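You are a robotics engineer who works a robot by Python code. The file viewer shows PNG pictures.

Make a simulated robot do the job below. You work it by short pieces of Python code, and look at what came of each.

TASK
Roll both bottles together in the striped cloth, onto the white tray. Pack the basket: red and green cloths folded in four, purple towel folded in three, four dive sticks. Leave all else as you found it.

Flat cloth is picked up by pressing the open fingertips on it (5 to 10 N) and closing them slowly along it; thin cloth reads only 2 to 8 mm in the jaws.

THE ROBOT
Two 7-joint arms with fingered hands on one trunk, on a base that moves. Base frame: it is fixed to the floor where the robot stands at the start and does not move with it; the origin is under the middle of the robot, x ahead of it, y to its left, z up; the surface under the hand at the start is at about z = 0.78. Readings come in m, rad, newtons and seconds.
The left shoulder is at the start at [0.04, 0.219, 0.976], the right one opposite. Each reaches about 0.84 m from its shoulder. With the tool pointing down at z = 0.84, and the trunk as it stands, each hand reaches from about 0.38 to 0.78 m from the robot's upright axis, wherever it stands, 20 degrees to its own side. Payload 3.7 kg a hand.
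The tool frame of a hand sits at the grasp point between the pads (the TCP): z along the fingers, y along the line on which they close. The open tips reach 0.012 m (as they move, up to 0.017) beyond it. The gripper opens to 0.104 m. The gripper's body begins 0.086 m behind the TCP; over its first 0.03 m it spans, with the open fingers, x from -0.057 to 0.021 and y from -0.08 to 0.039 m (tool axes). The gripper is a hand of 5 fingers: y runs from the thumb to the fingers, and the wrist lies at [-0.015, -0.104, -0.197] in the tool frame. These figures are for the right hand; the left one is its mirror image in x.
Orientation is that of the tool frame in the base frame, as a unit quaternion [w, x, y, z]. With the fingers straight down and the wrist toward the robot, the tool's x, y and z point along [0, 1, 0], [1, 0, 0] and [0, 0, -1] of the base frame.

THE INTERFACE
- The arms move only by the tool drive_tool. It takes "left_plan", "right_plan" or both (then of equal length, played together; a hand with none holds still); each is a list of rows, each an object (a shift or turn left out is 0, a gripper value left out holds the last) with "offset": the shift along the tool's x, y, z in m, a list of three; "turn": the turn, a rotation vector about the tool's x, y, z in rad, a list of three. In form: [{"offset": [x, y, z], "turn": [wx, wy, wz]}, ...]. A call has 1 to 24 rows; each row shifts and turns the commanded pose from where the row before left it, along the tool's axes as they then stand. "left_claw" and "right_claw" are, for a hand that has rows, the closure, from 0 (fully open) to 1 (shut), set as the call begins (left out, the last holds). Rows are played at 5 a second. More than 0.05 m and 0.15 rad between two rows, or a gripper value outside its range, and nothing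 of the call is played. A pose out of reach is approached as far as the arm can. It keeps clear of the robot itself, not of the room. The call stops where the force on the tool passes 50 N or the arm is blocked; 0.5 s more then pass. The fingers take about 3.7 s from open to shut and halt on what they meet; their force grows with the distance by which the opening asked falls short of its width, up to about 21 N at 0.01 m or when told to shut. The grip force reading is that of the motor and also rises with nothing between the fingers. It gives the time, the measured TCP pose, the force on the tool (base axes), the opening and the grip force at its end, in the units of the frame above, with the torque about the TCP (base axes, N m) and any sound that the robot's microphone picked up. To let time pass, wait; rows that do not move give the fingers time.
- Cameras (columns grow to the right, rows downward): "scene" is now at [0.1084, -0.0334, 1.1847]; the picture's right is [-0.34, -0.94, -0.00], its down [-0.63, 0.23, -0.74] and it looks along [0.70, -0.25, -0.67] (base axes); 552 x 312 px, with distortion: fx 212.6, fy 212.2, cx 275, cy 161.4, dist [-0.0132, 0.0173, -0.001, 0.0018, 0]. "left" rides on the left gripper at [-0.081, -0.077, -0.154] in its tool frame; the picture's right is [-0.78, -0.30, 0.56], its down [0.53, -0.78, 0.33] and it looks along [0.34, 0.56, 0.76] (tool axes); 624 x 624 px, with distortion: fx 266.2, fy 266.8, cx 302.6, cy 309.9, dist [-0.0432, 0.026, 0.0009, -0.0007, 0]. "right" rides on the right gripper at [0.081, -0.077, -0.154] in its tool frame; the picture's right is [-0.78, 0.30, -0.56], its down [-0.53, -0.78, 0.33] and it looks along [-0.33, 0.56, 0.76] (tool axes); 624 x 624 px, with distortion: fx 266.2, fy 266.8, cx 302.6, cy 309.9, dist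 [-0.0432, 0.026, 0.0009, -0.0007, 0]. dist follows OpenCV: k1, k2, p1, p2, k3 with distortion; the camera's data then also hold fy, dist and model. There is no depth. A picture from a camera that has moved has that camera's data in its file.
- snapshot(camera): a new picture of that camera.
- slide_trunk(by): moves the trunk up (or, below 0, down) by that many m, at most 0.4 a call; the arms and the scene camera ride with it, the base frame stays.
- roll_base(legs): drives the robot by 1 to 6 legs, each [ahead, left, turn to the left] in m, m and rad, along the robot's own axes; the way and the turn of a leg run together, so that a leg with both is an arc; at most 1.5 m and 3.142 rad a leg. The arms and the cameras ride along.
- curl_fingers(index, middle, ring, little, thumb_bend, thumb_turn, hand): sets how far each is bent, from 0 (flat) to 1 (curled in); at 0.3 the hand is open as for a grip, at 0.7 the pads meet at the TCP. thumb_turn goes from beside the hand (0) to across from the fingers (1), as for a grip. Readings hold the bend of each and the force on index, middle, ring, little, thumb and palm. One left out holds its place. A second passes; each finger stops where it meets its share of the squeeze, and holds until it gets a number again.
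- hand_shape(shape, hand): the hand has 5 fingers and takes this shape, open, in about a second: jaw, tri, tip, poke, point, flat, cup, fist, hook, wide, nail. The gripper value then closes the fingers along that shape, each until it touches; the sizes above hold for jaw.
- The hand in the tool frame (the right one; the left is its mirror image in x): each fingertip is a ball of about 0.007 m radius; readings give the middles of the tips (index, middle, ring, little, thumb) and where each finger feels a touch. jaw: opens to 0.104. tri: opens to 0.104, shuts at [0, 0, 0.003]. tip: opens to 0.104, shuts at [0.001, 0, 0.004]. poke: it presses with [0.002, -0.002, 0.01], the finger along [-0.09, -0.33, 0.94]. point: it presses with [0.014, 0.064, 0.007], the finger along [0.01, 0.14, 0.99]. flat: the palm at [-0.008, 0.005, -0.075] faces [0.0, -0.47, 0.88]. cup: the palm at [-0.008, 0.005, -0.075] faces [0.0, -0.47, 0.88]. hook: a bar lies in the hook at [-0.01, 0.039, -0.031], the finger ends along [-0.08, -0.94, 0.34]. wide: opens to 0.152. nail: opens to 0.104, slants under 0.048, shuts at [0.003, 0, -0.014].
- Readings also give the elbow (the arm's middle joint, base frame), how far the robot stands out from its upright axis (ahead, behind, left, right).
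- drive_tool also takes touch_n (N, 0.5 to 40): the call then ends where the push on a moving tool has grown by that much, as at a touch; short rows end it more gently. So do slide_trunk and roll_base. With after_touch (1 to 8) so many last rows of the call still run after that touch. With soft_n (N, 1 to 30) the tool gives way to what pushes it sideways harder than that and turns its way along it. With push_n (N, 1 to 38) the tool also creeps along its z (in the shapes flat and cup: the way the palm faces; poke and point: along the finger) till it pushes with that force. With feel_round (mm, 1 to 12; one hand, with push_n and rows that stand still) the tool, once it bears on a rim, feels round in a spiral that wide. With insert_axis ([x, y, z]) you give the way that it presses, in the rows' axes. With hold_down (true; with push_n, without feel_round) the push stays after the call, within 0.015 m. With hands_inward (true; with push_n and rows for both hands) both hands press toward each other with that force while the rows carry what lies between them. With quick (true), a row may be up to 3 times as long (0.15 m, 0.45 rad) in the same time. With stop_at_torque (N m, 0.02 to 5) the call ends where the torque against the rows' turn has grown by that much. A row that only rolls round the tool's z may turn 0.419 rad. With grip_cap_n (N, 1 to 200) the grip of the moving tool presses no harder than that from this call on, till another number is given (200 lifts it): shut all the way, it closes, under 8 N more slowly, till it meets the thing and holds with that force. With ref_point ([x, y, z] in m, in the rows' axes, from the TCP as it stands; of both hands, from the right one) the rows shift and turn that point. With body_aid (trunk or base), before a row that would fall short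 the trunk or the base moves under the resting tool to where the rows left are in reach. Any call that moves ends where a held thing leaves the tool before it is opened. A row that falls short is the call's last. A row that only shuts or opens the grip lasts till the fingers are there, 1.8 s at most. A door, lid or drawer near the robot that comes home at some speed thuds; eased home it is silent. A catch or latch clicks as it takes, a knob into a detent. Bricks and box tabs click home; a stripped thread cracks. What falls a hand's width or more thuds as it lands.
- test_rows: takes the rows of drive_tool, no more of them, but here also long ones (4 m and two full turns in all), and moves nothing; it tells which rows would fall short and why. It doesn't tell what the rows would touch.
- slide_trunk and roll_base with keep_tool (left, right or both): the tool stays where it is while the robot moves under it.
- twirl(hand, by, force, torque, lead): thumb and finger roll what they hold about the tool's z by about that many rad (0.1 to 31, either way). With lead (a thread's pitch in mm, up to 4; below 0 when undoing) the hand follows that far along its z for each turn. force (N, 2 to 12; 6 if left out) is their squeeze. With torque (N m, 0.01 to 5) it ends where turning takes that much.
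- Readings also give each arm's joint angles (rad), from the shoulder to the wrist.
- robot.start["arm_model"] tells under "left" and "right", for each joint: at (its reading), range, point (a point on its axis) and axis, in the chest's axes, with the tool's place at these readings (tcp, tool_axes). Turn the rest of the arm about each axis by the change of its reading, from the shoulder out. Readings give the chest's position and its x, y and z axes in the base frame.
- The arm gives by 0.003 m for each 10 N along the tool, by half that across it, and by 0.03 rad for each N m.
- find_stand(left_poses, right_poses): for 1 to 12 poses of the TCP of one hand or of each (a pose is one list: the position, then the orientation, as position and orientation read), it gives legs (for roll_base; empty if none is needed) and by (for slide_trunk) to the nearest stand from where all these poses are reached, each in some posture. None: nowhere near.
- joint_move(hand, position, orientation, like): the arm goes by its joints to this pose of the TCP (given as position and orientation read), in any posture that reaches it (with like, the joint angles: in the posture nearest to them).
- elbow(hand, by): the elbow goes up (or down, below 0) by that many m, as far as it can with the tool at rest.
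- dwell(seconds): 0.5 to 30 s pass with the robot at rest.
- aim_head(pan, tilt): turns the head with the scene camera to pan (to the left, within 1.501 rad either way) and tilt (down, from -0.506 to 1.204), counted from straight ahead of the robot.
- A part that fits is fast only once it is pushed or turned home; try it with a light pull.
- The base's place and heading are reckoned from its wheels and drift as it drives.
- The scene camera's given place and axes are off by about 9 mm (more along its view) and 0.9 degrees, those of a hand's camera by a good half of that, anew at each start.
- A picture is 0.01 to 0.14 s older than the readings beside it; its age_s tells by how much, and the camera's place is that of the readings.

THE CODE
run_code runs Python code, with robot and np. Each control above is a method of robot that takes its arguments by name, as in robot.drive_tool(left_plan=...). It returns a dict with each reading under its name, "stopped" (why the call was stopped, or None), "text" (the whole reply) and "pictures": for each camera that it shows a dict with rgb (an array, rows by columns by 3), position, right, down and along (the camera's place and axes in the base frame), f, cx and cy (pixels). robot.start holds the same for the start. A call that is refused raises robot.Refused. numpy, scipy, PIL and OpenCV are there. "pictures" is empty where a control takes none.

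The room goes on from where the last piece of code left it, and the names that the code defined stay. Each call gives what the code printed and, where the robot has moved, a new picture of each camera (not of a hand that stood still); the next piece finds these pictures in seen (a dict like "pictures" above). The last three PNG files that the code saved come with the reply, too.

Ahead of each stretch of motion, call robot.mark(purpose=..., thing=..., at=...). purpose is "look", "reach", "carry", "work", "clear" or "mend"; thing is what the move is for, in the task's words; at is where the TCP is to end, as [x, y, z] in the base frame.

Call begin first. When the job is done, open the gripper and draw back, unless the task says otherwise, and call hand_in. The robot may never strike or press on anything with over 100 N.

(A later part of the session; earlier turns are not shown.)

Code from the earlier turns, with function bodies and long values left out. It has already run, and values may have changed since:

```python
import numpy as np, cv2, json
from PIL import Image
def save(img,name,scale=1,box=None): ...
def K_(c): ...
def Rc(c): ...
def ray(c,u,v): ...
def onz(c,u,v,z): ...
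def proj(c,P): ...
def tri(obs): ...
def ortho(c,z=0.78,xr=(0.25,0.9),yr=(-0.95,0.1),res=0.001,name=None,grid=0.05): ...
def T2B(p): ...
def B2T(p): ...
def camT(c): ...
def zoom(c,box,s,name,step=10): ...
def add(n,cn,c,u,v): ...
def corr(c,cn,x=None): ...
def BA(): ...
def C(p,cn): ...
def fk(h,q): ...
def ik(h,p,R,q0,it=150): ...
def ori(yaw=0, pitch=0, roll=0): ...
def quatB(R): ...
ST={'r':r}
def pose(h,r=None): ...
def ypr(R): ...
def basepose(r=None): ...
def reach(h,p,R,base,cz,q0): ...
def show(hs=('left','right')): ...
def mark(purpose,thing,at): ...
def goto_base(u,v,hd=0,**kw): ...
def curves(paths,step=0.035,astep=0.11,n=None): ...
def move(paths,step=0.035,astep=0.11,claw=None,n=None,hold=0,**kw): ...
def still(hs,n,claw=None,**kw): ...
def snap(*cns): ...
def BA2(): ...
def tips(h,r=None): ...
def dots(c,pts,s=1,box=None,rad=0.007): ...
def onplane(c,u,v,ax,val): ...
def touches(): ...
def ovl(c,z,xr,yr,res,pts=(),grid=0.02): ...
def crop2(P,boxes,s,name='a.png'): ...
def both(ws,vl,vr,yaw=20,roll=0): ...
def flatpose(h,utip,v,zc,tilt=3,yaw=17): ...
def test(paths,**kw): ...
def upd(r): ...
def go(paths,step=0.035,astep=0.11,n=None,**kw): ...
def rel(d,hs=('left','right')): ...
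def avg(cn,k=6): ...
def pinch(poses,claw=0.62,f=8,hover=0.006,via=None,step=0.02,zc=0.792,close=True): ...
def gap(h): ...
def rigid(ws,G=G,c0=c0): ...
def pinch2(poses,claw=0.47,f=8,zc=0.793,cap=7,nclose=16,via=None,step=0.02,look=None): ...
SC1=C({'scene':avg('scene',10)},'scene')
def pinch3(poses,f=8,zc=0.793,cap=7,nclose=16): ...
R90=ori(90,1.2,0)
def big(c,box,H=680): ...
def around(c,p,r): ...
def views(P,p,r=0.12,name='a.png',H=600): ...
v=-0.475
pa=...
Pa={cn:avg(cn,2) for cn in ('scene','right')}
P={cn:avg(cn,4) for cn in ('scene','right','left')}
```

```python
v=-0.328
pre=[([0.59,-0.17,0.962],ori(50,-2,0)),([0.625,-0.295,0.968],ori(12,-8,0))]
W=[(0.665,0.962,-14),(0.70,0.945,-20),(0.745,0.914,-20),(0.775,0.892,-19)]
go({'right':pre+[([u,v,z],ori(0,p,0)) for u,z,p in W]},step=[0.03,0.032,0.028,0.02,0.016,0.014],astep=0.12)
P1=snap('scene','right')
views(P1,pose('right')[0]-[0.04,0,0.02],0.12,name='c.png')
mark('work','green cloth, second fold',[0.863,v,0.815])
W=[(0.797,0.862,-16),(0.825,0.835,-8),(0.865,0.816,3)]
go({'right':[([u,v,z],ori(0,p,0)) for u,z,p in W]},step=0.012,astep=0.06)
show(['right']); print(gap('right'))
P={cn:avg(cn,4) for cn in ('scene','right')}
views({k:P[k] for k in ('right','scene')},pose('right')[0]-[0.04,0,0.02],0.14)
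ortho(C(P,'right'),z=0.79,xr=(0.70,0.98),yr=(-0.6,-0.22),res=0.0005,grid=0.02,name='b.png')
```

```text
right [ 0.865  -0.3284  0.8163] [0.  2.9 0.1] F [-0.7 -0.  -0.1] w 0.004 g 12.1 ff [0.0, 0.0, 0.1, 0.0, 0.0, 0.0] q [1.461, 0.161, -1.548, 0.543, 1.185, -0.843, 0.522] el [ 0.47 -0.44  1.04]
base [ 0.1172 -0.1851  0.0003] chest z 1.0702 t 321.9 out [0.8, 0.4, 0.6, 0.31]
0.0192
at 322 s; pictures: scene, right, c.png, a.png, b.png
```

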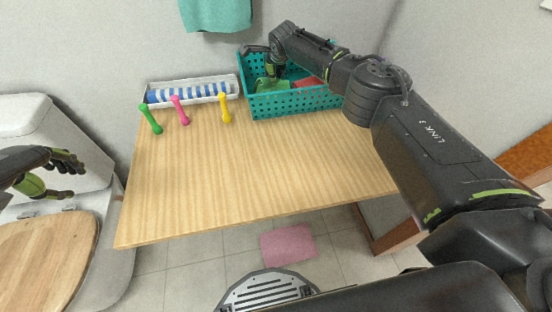

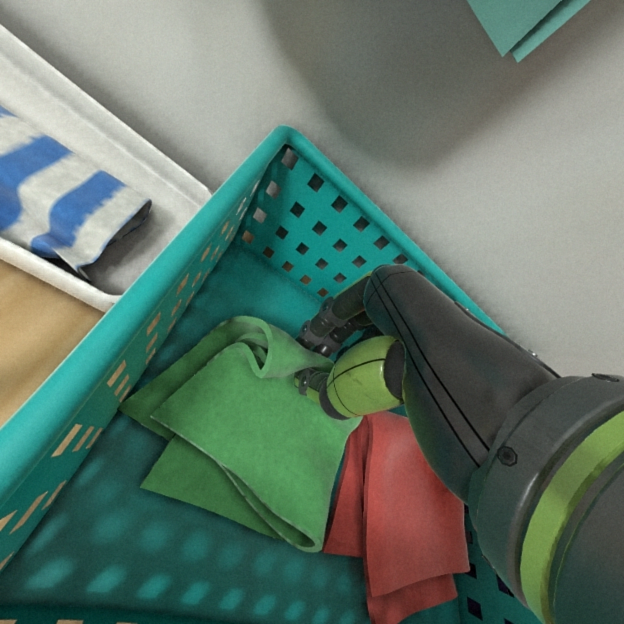

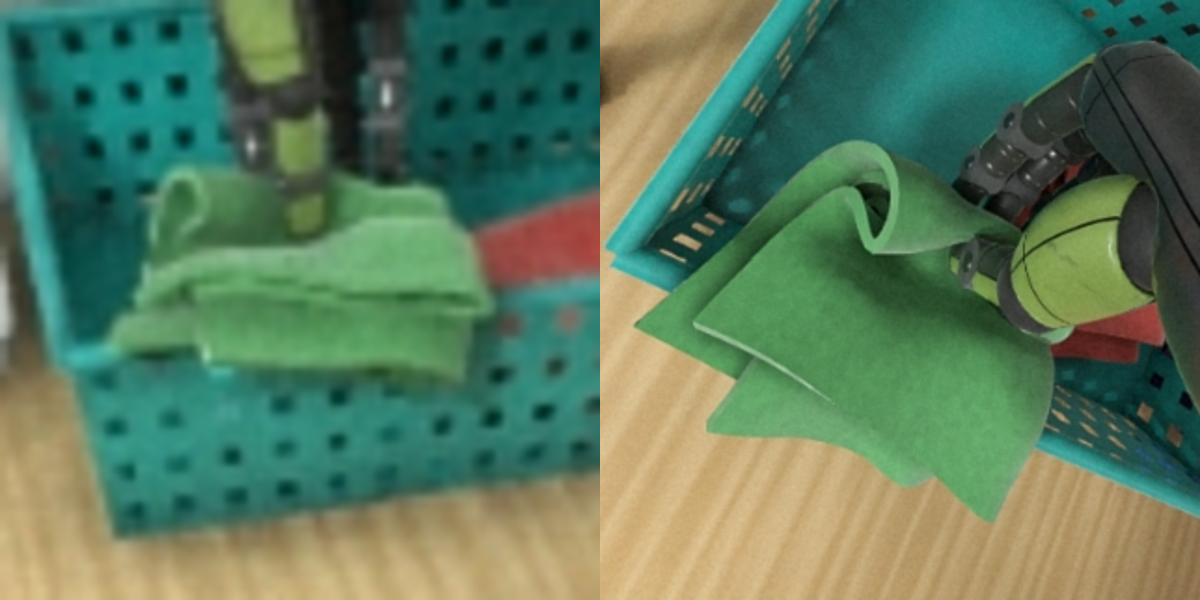

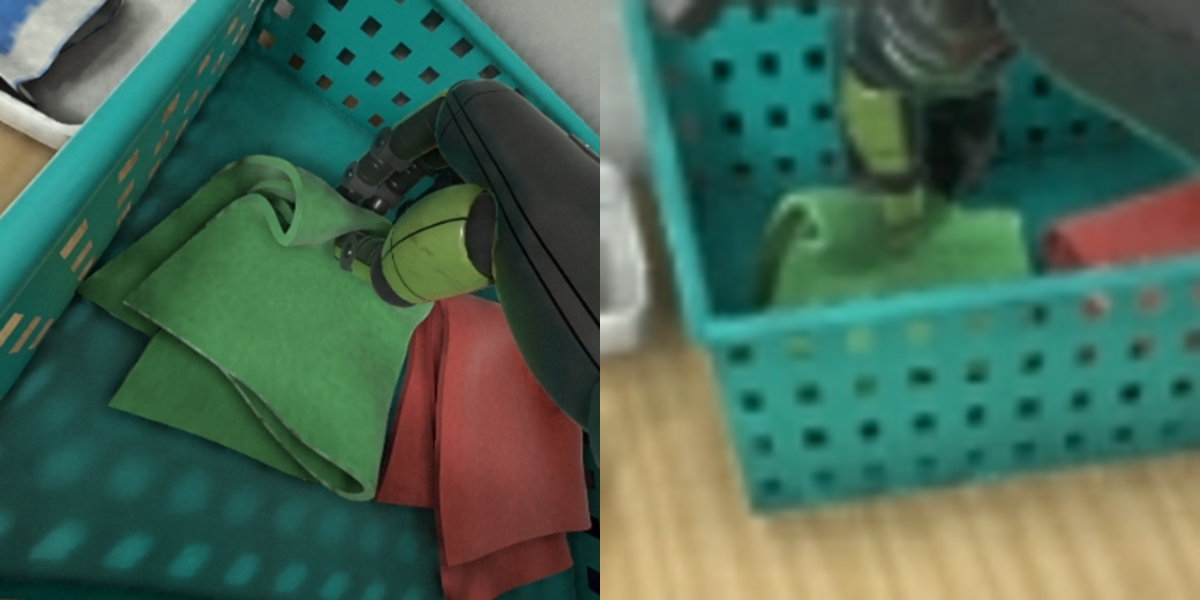

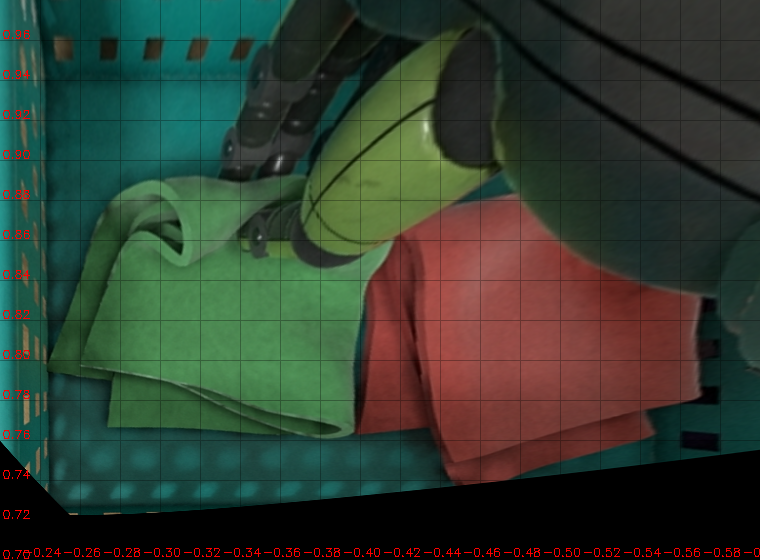

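```python
mark('clear','green cloth',[0.84,v-0.01,0.91])
still(['right'],5,claw=0.6,grip_cap_n=200)
go({'right':[([0.866,v,0.842],ori(0,3,0)),([0.845,v-0.012,0.905],ori(0,3,0))]},step=[0.01,0.02])
show(['right'])
P={cn:avg(cn,4) for cn in ('scene','right')}
views({k:P[k] for k in ('right','scene')},np.array([0.82,-0.36,0.80]),0.14)
ortho(C(P,'right'),z=0.793,xr=(0.70,0.98),yr=(-0.6,-0.22),res=0.0005,grid=0.02,name='b.png')
```

```text
right [ 0.8452 -0.3402  0.9048] [-0.   3.1 -0.4] F [ 0.3 -0.  -0.2] w 0.0411 g 0.1 ff [0.1, 0.1, 0.1, 0.1, 0.1, 0.0] q [1.609, 0.309, -1.548, 0.824, 1.187, -1.023, 0.616] el [ 0.46 -0.48  1.08]
base [ 0.1172 -0.1851  0.0003] chest z 1.0705 t 325.6 out [0.79, 0.4, 0.6, 0.36]
at 326 s; pictures: scene, right, a.png, b.png
```

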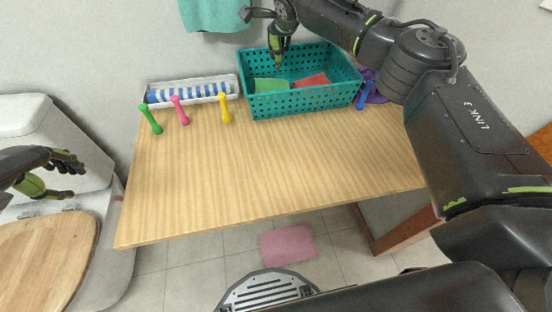

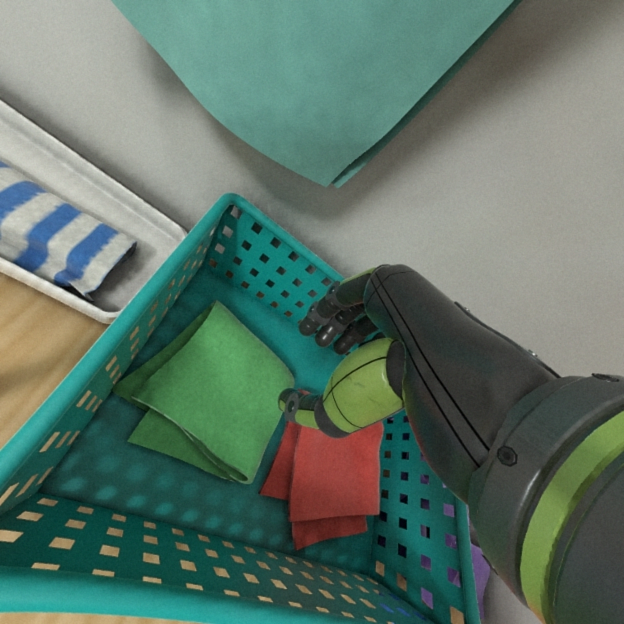

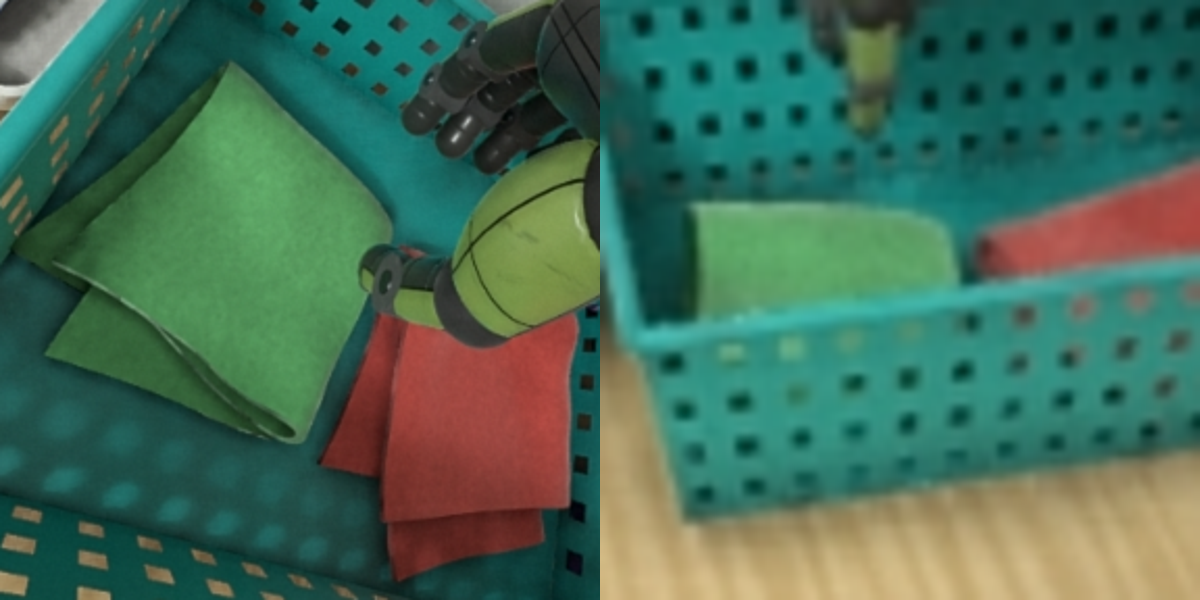

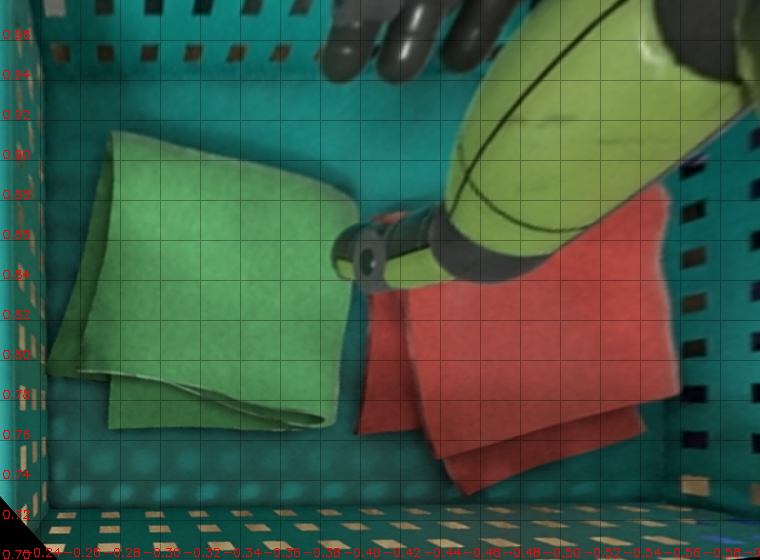

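```python
mark('reach','purple towel',[0.69,-0.63,0.95])
go({'right':[([0.81,-0.39,0.95],ori(-5,3,0)),([0.74,-0.52,0.965],ori(-20,3,0))]},step=0.04,claw=0.45)
Pk1={'right':avg('right',4)}
go({'right':[([0.69,-0.635,0.95],ori(-35,3,0))]},step=0.035)
show(['right'])
Pk2={cn:avg(cn,6) for cn in ('scene','right')}
views(Pk2,np.array([0.83,-0.68,0.80]),0.17,H=760)
save(Pk1['right']['rgb'],'b.png',1.3)
```

```text
right [ 0.6905 -0.6354  0.9505] [-34.8   2.9  -0.1] F [ 0.1  0.  -0.5] w 0.0565 g 0.2 ff [0.0, 0.0, 0.0, 0.0, 0.0, 0.0] q [1.724, 1.107, -1.557, 1.511, 1.037, -1.354, 1.037] el [ 0.31 -0.68  1.1 ]
base [ 0.1172 -0.1851  0.0003] chest z 1.0717 t 328.9 out [0.63, 0.39, 0.6, 0.56]
at 329 s; pictures: scene, right, a.png, b.png
```

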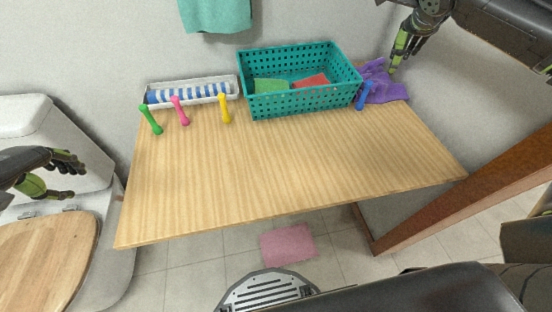

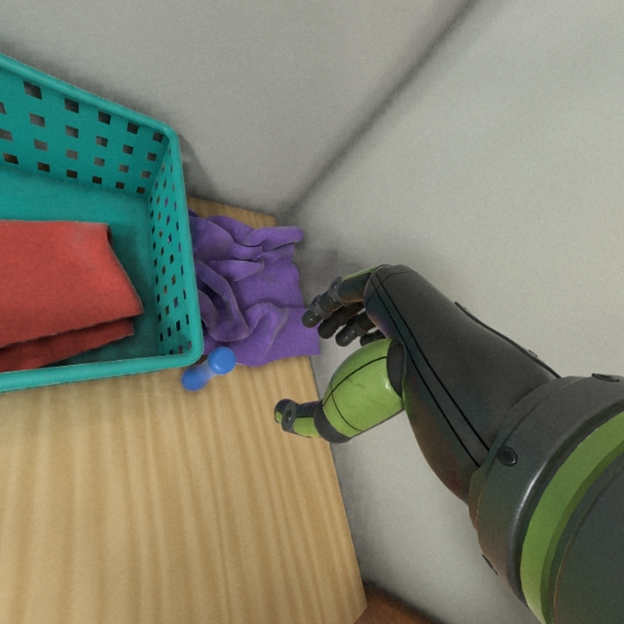

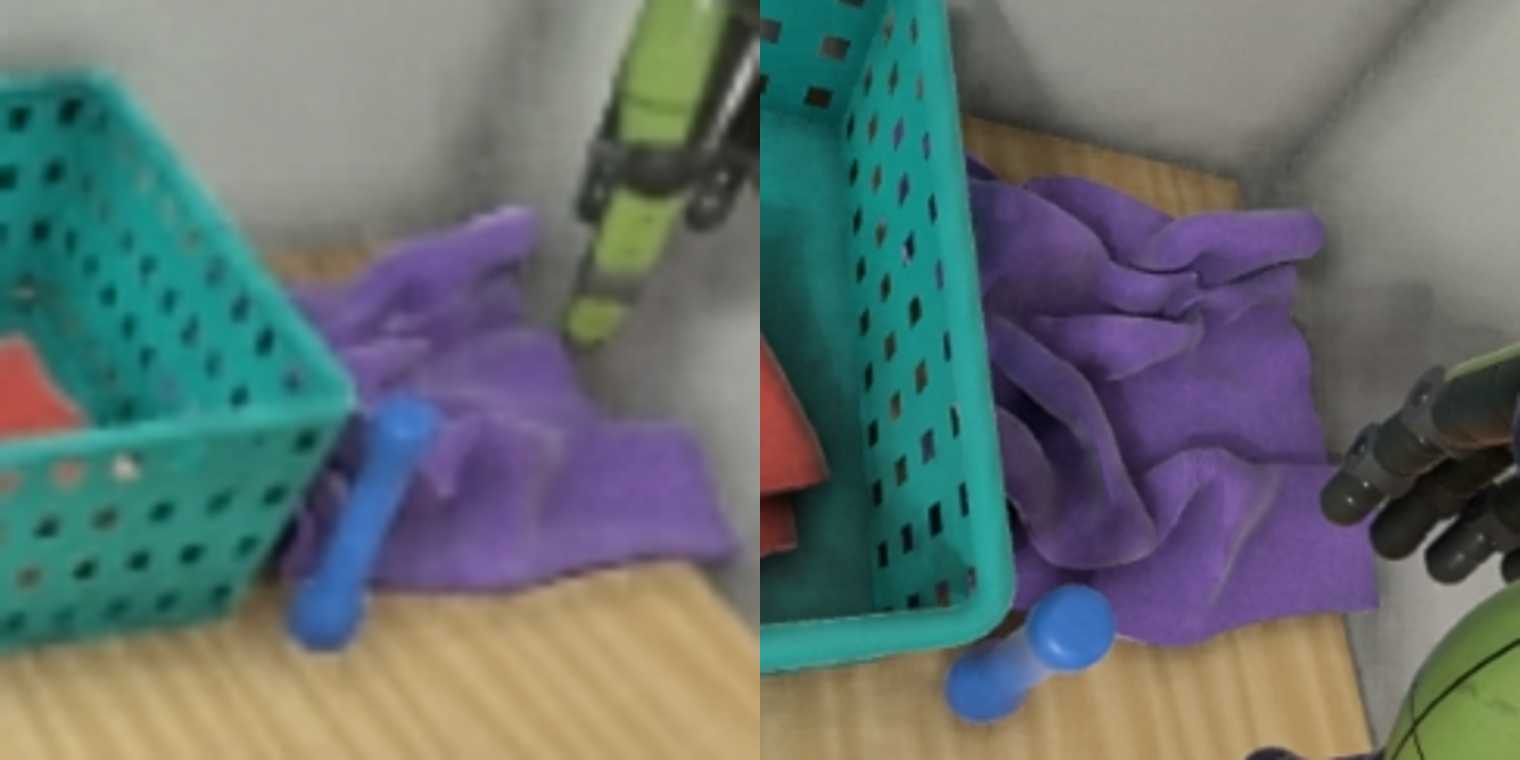

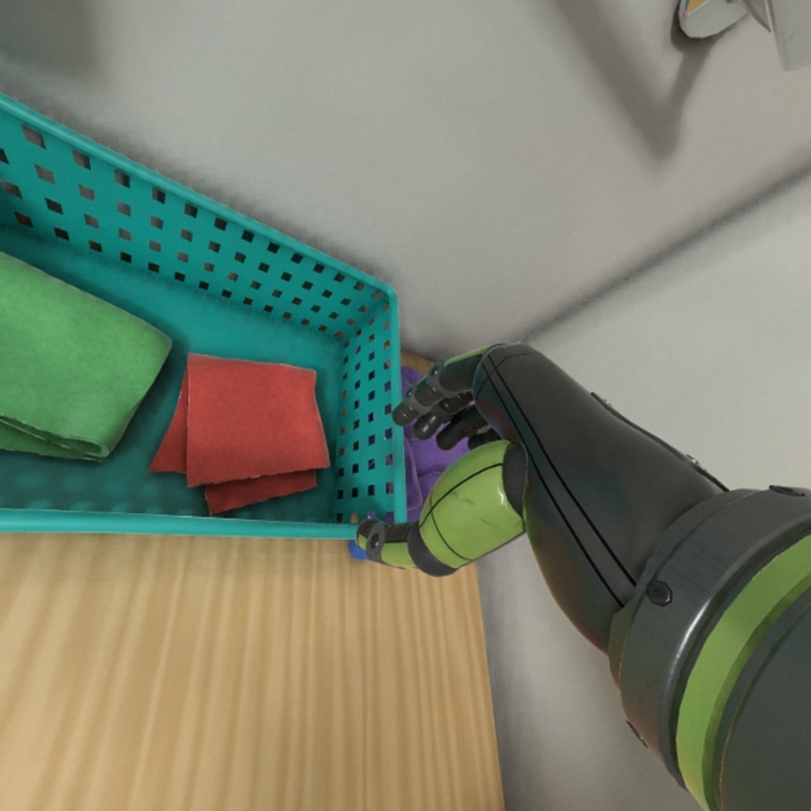

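```python
cr=C(Pk2,'right'); cs=C(Pk2,'scene')
a=ortho(cr,z=0.785,xr=(0.66,1.02),yr=(-0.86,-0.54),res=0.0005,grid=0.02); b=ortho(SC1,z=0.785,xr=(0.66,1.02),yr=(-0.86,-0.54),res=0.0005,grid=0.02)
Image.fromarray(np.hstack([a,b])).save('a.png')
zoom(cr,(170,190,340,400),5,'b.png')
zoom(cs,(345,45,420,120),13,'c.png',step=5)
```

```text
at 329 s; pictures: a.png, b.png, c.png
```

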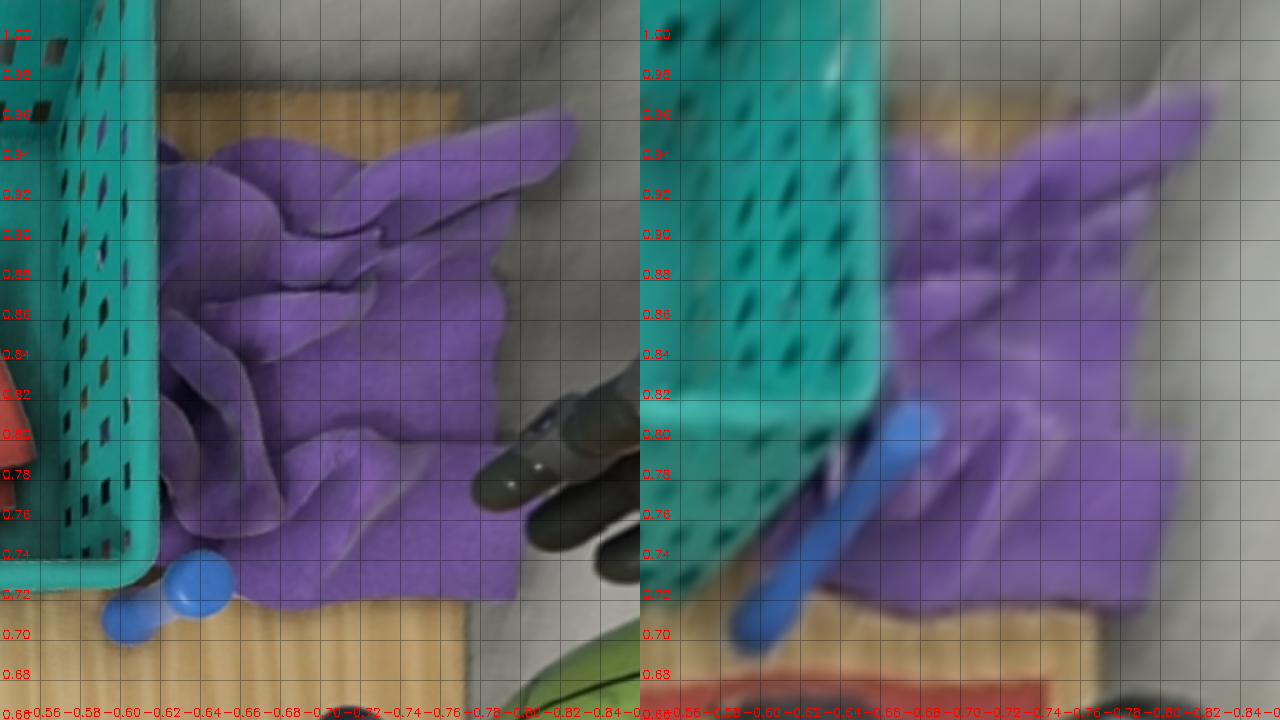

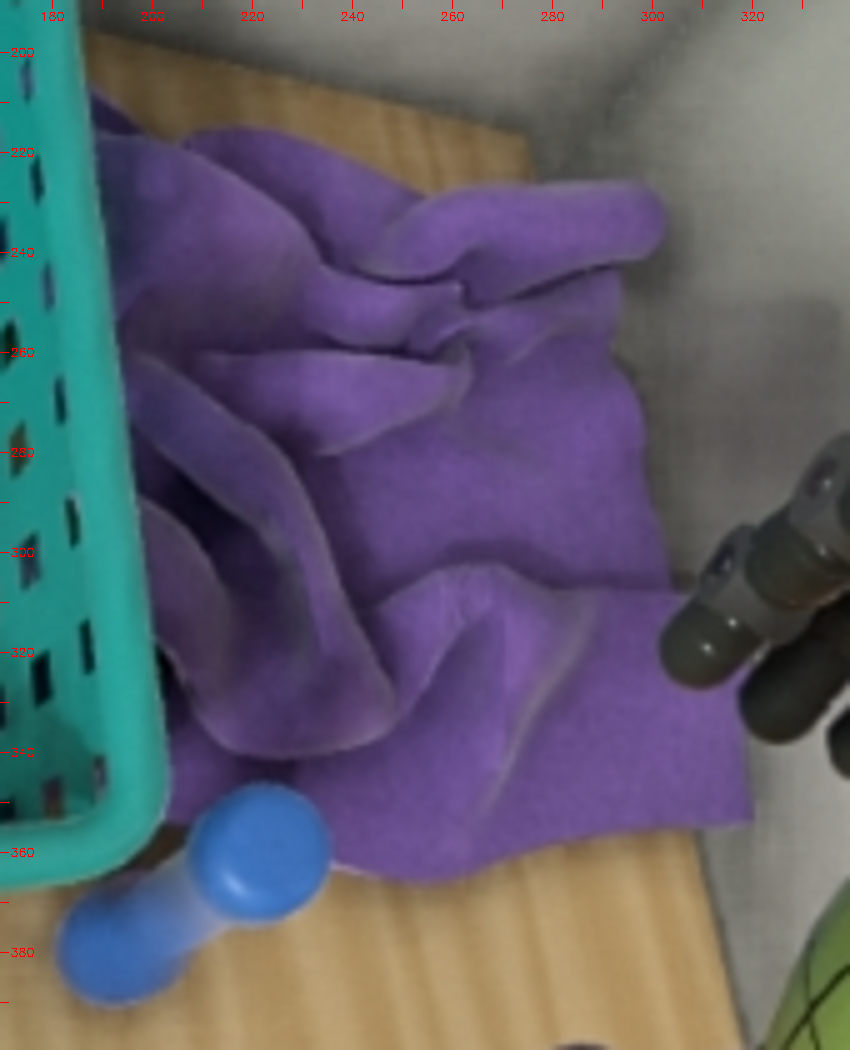

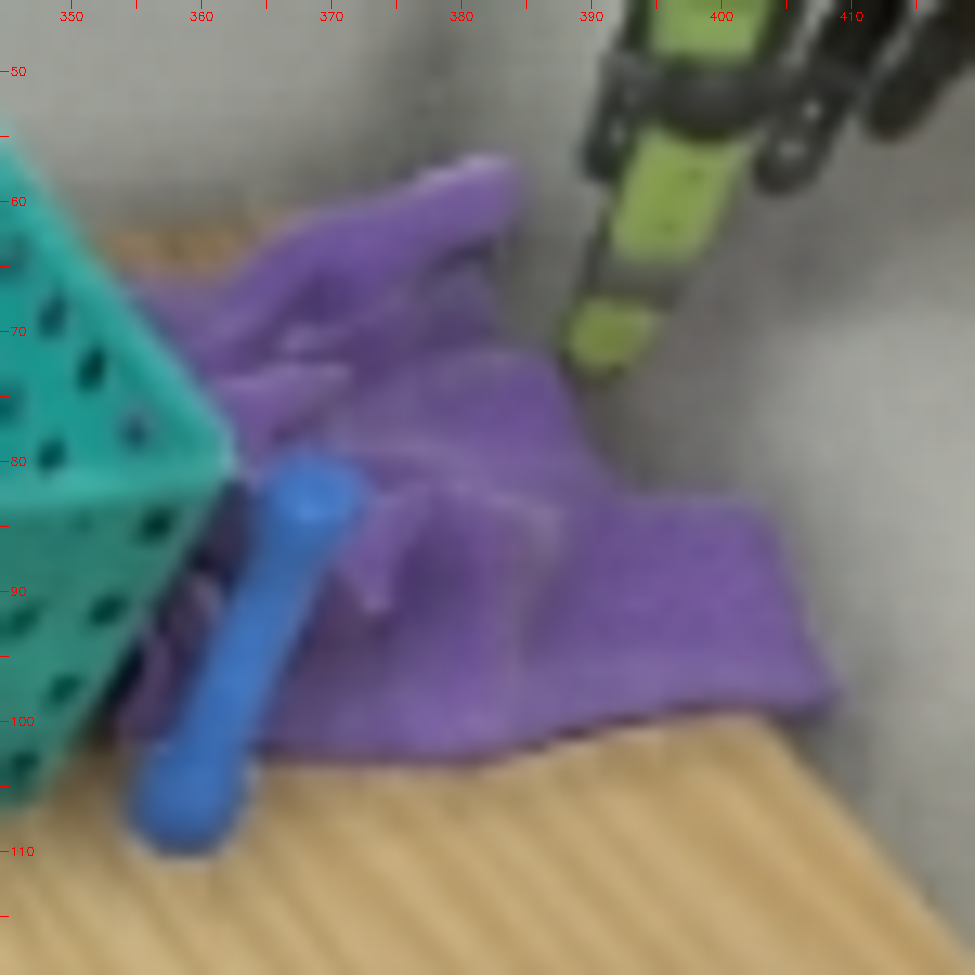

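```python
print('corner',tri([(cr,320,353.5),(cs,408.7,98.3)]))
print('step right end',tri([(cr,311,308),(cs,403,83)]))
print('ridge top',tri([(cr,266,303),(cs,378,82)]))
print('ridge 2',tri([(cr,288,309),(cs,387,84)]))
print('near edge bump',tri([(cr,257,366),(cs,380,103.5)]))
print('far right tip',tri([(cr,301,229),(cs,383.5,57.5)]))
print('stick top',tri([(cr,221,360),(cs,368.5,82.5)]),'foot',tri([(cr,193,379),(cs,359,106.5)]))
q0=ST['r']['right_joint angles']
for cz in (1.07,1.18):
  for p,R in [([0.757,-0.733,0.795],ori(0,1.2,-6)),([0.74,-0.71,1.0],ori(0,10,-6)),([0.70,-0.70,1.15],ori(0,30,-6)),([0.58,-0.68,1.15],ori(0,30,-6)),([0.55,-0.45,1.2],ori(0,30,0))]:
    q,e,el,wr=reach('right',p,R,basepose(),cz,q0); print(cz,p,np.round(q,2),round(e,4),el.round(3),wr.round(3))
```

```text
corner (array([ 0.7221, -0.7994,  0.7785]), [0.0021824587926688936, 0.0021824587926688563])
step right end (array([ 0.7967, -0.808 ,  0.7854]), [0.005592254021146972, 0.005592254021147279])
ridge top (array([ 0.7953, -0.7042,  0.807 ]), [0.0007023783234570768, 0.0007023783234572464])
ridge 2 (array([ 0.7913, -0.7444,  0.7964]), [0.001379546232976923, 0.0013795462329768472])
near edge bump (array([ 0.7166, -0.6868,  0.7778]), [0.0016671047227852633, 0.0016671047227854155])
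far right tip (array([ 0.9375, -0.8009,  0.81  ]), [0.0007187058464896426, 0.00071870584648951])
stick top (array([ 0.7114, -0.6034,  0.8749]), [0.0012509286973320381, 0.0012509286973320976]) foot (array([ 0.7107, -0.6032,  0.7833]), [0.0005183433572492587, 0.0005183433572493666])
1.07 [0.757, -0.733, 0.795] [ 1.39  0.86 -1.51  0.6   1.69 -0.76 -0.36] 0.0001 [ 0.374 -0.631  1.032] [ 0.648 -0.727  0.991]
1.07 [0.74, -0.71, 1.0] [ 1.74  1.08 -1.47  1.04  1.45 -1.01 -0.06] 0.0001 [ 0.32  -0.673  1.102] [ 0.603 -0.704  1.177]
1.07 [0.7, -0.7, 1.15] [ 1.94  1.27 -1.39  1.36  1.35 -0.97  0.1 ] 0.0 [ 0.26  -0.7    1.116] [ 0.511 -0.694  1.269]
1.07 [0.58, -0.68, 1.15] [ 2.02  1.58 -1.33  1.81  1.37 -1.13  0.23] 0.0 [ 0.168 -0.72   1.083] [ 0.391 -0.674  1.269]
1.07 [0.55, -0.45, 1.2] [ 2.16  1.18 -1.23  2.15  1.28 -1.52  0.94] 0.0 [ 0.267 -0.689  1.154] [ 0.361 -0.465  1.319]
1.18 [0.757, -0.733, 0.795] [ 1.18  0.61 -1.37  0.13  1.94 -0.64 -0.78] 0.0072 [ 0.409 -0.569  1.082] [ 0.642 -0.722  0.992]
1.18 [0.74, -0.71, 1.0] [ 1.55  1.13 -1.56  1.12  1.46 -0.74  0.01] 0.0001 [ 0.31  -0.681  1.179] [ 0.603 -0.704  1.177]
1.18 [0.7, -0.7, 1.15] [ 1.75  1.4  -1.5   1.53  1.26 -0.68  0.25] 0.0 [ 0.227 -0.712  1.196] [ 0.511 -0.694  1.269]
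1.18 [0.58, -0.68, 1.15] [ 1.8   1.76 -1.47  1.98  1.24 -0.79  0.34] 0.0 [ 0.116 -0.718  1.174] [ 0.391 -0.674  1.269]
1.18 [0.55, -0.45, 1.2] [ 1.96  1.36 -1.35  2.42  1.05 -1.33  1.1 ] 0.0 [ 0.233 -0.709  1.218] [ 0.361 -0.465  1.319]
at 329 s; pictures: none, as the robot has not moved
```

```python
RT_=ori(0,1.2,-4)
mark('reach','purple towel',[0.756,-0.738,0.80])
go({'right':[([0.725,-0.705,0.90],ori(-14,2,-3)),([0.753,-0.735,0.845],ori(-1,1.2,-4)),([0.756,-0.738,0.82],RT_)]},step=[0.03,0.022,0.012],claw=0.56)
show(['right'])
P={cn:avg(cn,4) for cn in ('scene','right')}
a=ovl(C(P,'right'),0.782,(0.68,0.86),(-0.84,-0.58),0.0004,tips('right')); b=big(P['right'],(150,200,420,470),a.shape[0])
Image.fromarray(np.hstack([a,b])).save('a.png')
```

```text
right [ 0.7556 -0.7384  0.8191] [ 0.1  1.1 -4. ] F [ 0.3 -0.3 -0.2] w 0.0458 g 0.0 ff [0.1, 0.0, 0.0, 0.0, 0.0, 0.0] q [1.403, 0.871, -1.412, 0.578, 1.658, -0.846, -0.393] el [ 0.37 -0.64  1.04]
base [ 0.1172 -0.1851  0.0003] chest z 1.0722 t 331.5 out [0.7, 0.39, 0.6, 0.61]
at 332 s; pictures: scene, right, a.png
```

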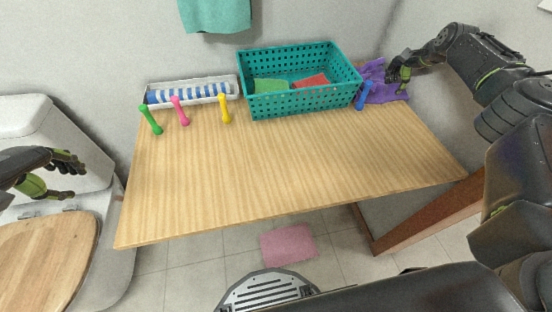

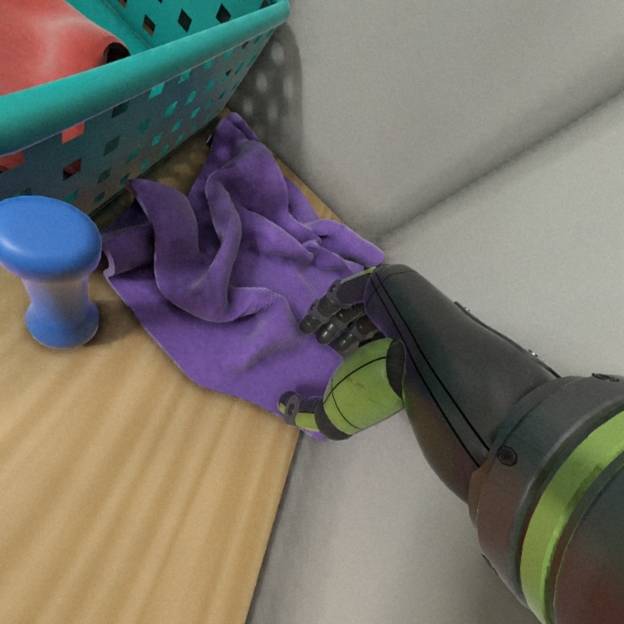

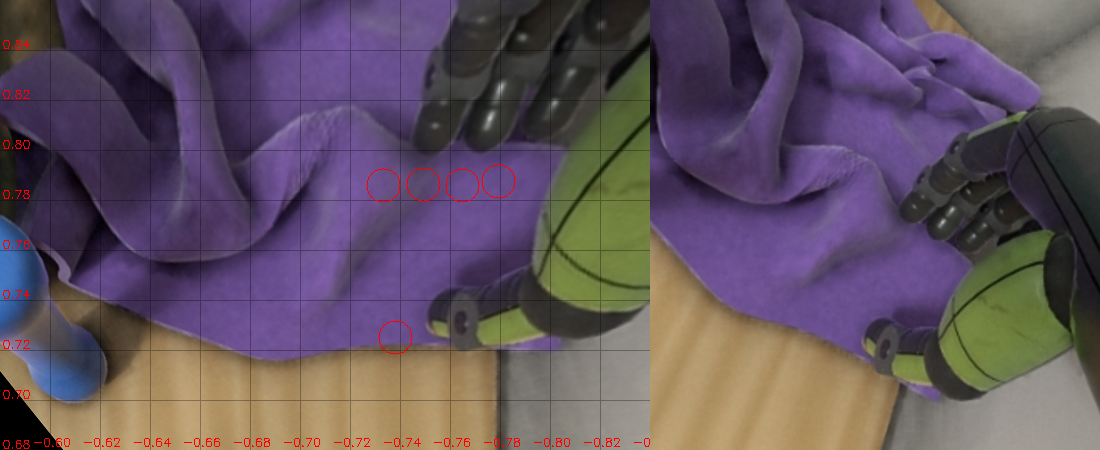

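```python
mark('work','purple towel',[0.759,-0.738,0.795])
pinch3({'right':(0.759,-0.738,RT_)},zc=0.797,f=8,nclose=15)
P1=snap('right')
if gap('right')>0.007:
    mark('carry','purple towel',[0.755,-0.735,0.88])
    go({'right':[[0.759,-0.738,0.83],[0.757,-0.736,0.88]]},step=[0.01,0.016],grip_cap_n=12)
show(['right']); print(gap('right'))
P={cn:avg(cn,3) for cn in ('scene','right')}
Image.fromarray(np.hstack([big(P1['right'],(100,150,450,500),600),big(P['right'],(100,150,450,500),600),big(P['scene'],(340,30,440,130),600)])).save('a.png')
```

```text
right pressed [ 0.7595 -0.7384  0.7972] [-1.6  0.1  7.7] 0.0458
right closed [ 0.76   -0.7373  0.7981] [0.2 0.2 7.5] w 0.002 g 6.8 gap 0.0175
right [ 0.7565 -0.7367  0.8738] [ 0.1  1.1 -4. ] F [-0.1 -0.2 -0.9] w 0.0 g 12.3 ff [0.0, 0.1, 0.1, 0.0, 0.1, 0.1] q [1.499, 0.89, -1.381, 0.621, 1.576, -0.956, -0.342] el [ 0.37 -0.64  1.06]
base [ 0.1172 -0.1851  0.0003] chest z 1.0722 t 342.2 out [0.68, 0.39, 0.6, 0.61]
0.0155
at 342 s; pictures: scene, right, a.png
```

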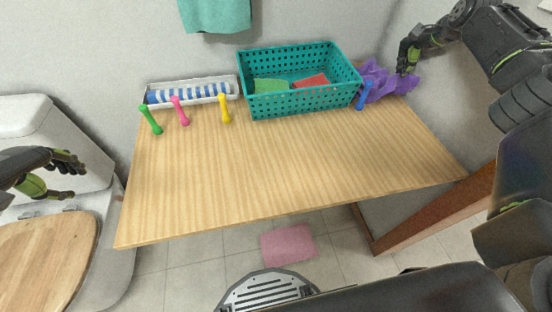

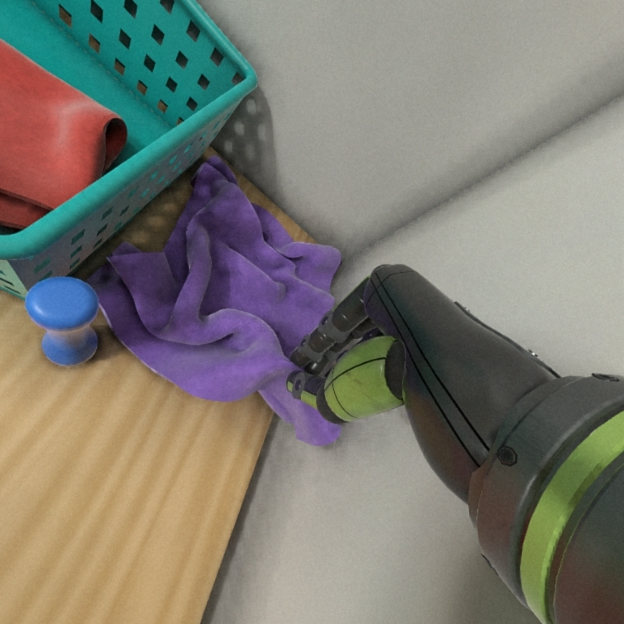

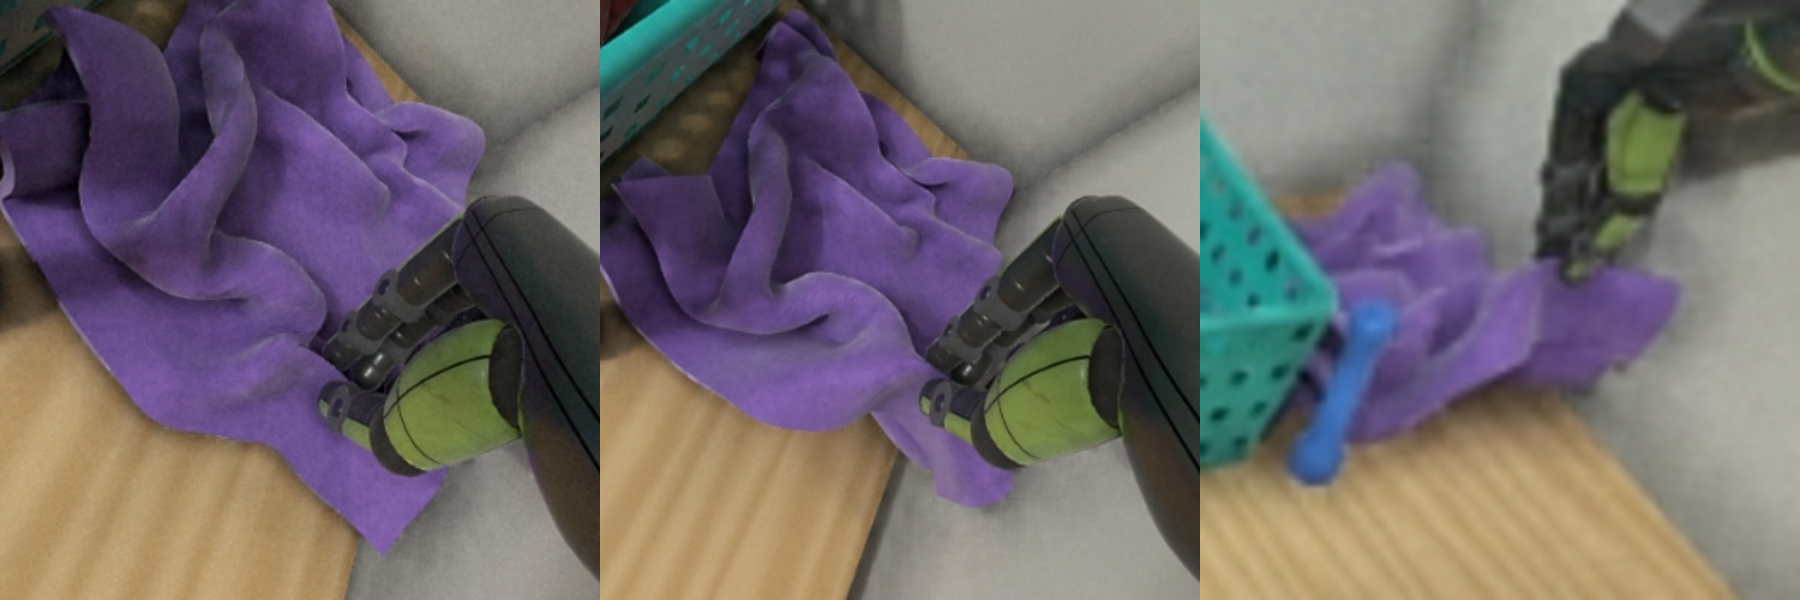

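```python
assert np.linalg.norm(pose('right')[0]-[0.7565,-0.7367,0.8738])<0.003, pose('right')[0]
mark('carry','purple towel',[0.75,-0.725,1.10])
go({'right':[([0.758,-0.735,0.98],ori(-5,7,-6)),([0.755,-0.725,1.10],ori(-10,18,-8))]},step=0.025)
show(['right']); print(gap('right'))
P={cn:avg(cn,3) for cn in ('scene','right')}
Image.fromarray(np.hstack([big(P['right'],(50,150,450,624),700),big(P['scene'],(340,0,480,130),700)])).save('a.png')
```

```text
right [ 0.754  -0.7246  1.1003] [-10.3  18.1  -7.9] F [-0.2 -0.4 -0.8] w 0.0 g 12.2 ff [0.1, 0.1, 0.0, 0.0, 0.0, 0.1] q [1.904, 1.011, -1.454, 1.011, 1.215, -1.073, 0.162] el [ 0.33 -0.66  1.14]
base [ 0.1172 -0.1851  0.0003] chest z 1.0717 t 344.9 out [0.67, 0.4, 0.6, 0.59]
0.0152
at 345 s; pictures: scene, right, a.png
```

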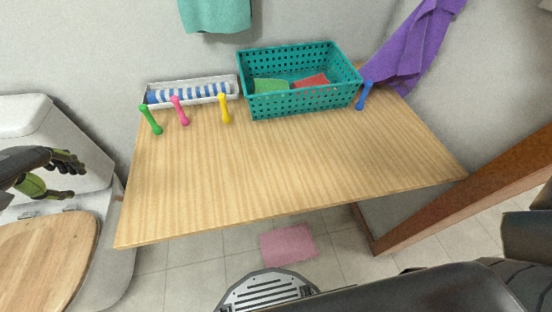

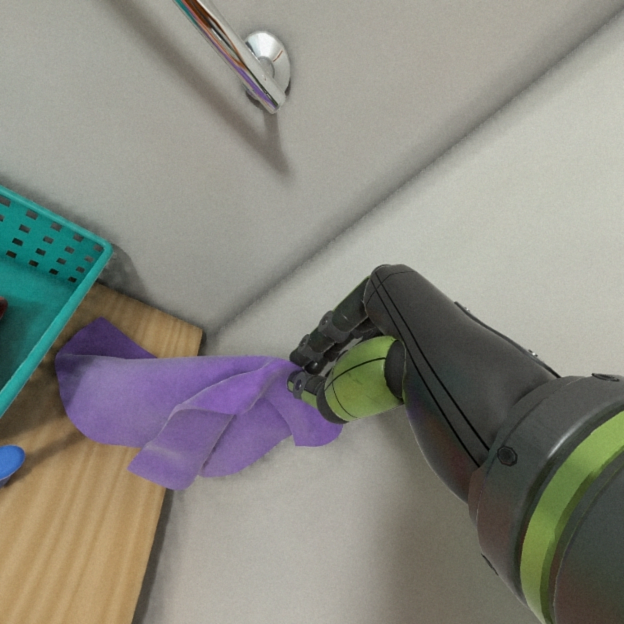

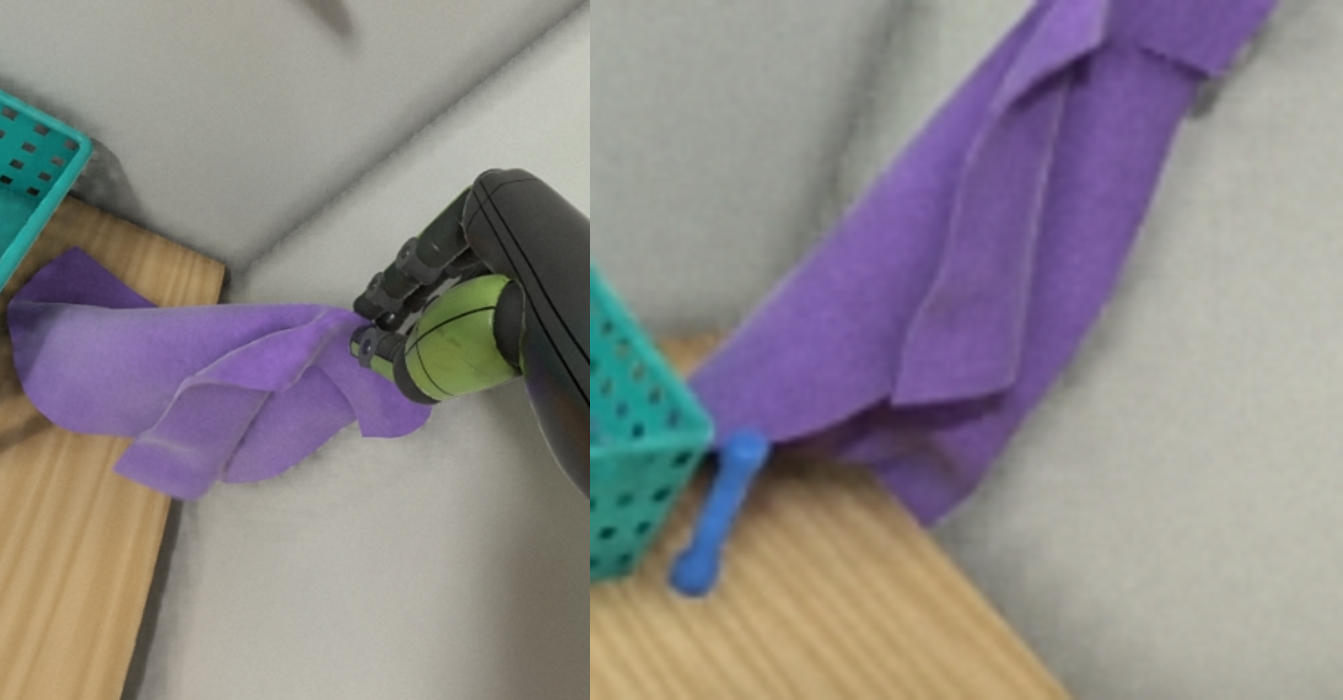

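```python
P={cn:avg(cn,6) for cn in ('scene','right')}
cr=C(P,'right'); cs=C(P,'scene')
print('A',tri([(cr,128,468),(cs,395.7,74.8)]))
print('B',tri([(cr,182,489),(cs,418.4,72.8)]))
print('far left corner on table',onz(cr,103,318,0.78),onz(cr,56,362,0.79))
print('held corner',tri([(cr,296,446),(cs,442,8.5)]),tri([(cr,325,445),(cs,455,14)]))
zoom(cr,(40,300,360,510),4,'a.png'); zoom(cs,(350,0,480,115),8,'b.png')
show()
```

```text
A (array([ 0.7176, -0.6939,  0.8839]), [0.002922994253859657, 0.002922994253859773])
B (array([ 0.7008, -0.7503,  0.894 ]), [0.0006560842317906519, 0.0006560842317906101])
far left corner on table [ 0.927  -0.6196  0.78  ] [ 0.838  -0.5996  0.79  ]
held corner (array([ 0.7133, -0.7362,  1.0597]), [0.015322779982202902, 0.015322779982203005]) (array([ 0.7246, -0.7926,  1.0404]), [0.014289506651486646, 0.014289506651486397])
left [0.509  0.1487 0.8849] [-10.2  10.1  -0.1] F [0.  0.4 0.3] w 0.0339 g 0.0 ff [0.0, 0.1, 0.0, 0.0, 0.0, 0.0] q [1.059, 1.73, -1.15, 2.367, 1.056, -0.759, 0.724] el [0.13 0.35 1.1 ]
right [ 0.754  -0.7246  1.1003] [-10.3  18.1  -7.9] F [-0.2 -0.4 -0.8] w 0.0 g 12.2 ff [0.1, 0.1, 0.0, 0.0, 0.0, 0.1] q [1.904, 1.011, -1.454, 1.011, 1.215, -1.073, 0.162] el [ 0.33 -0.66  1.14]
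base [ 0.1172 -0.1851  0.0003] chest z 1.0717 t 344.9 out [0.67, 0.4, 0.6, 0.59]
at 349 s; pictures: a.png, b.png
```

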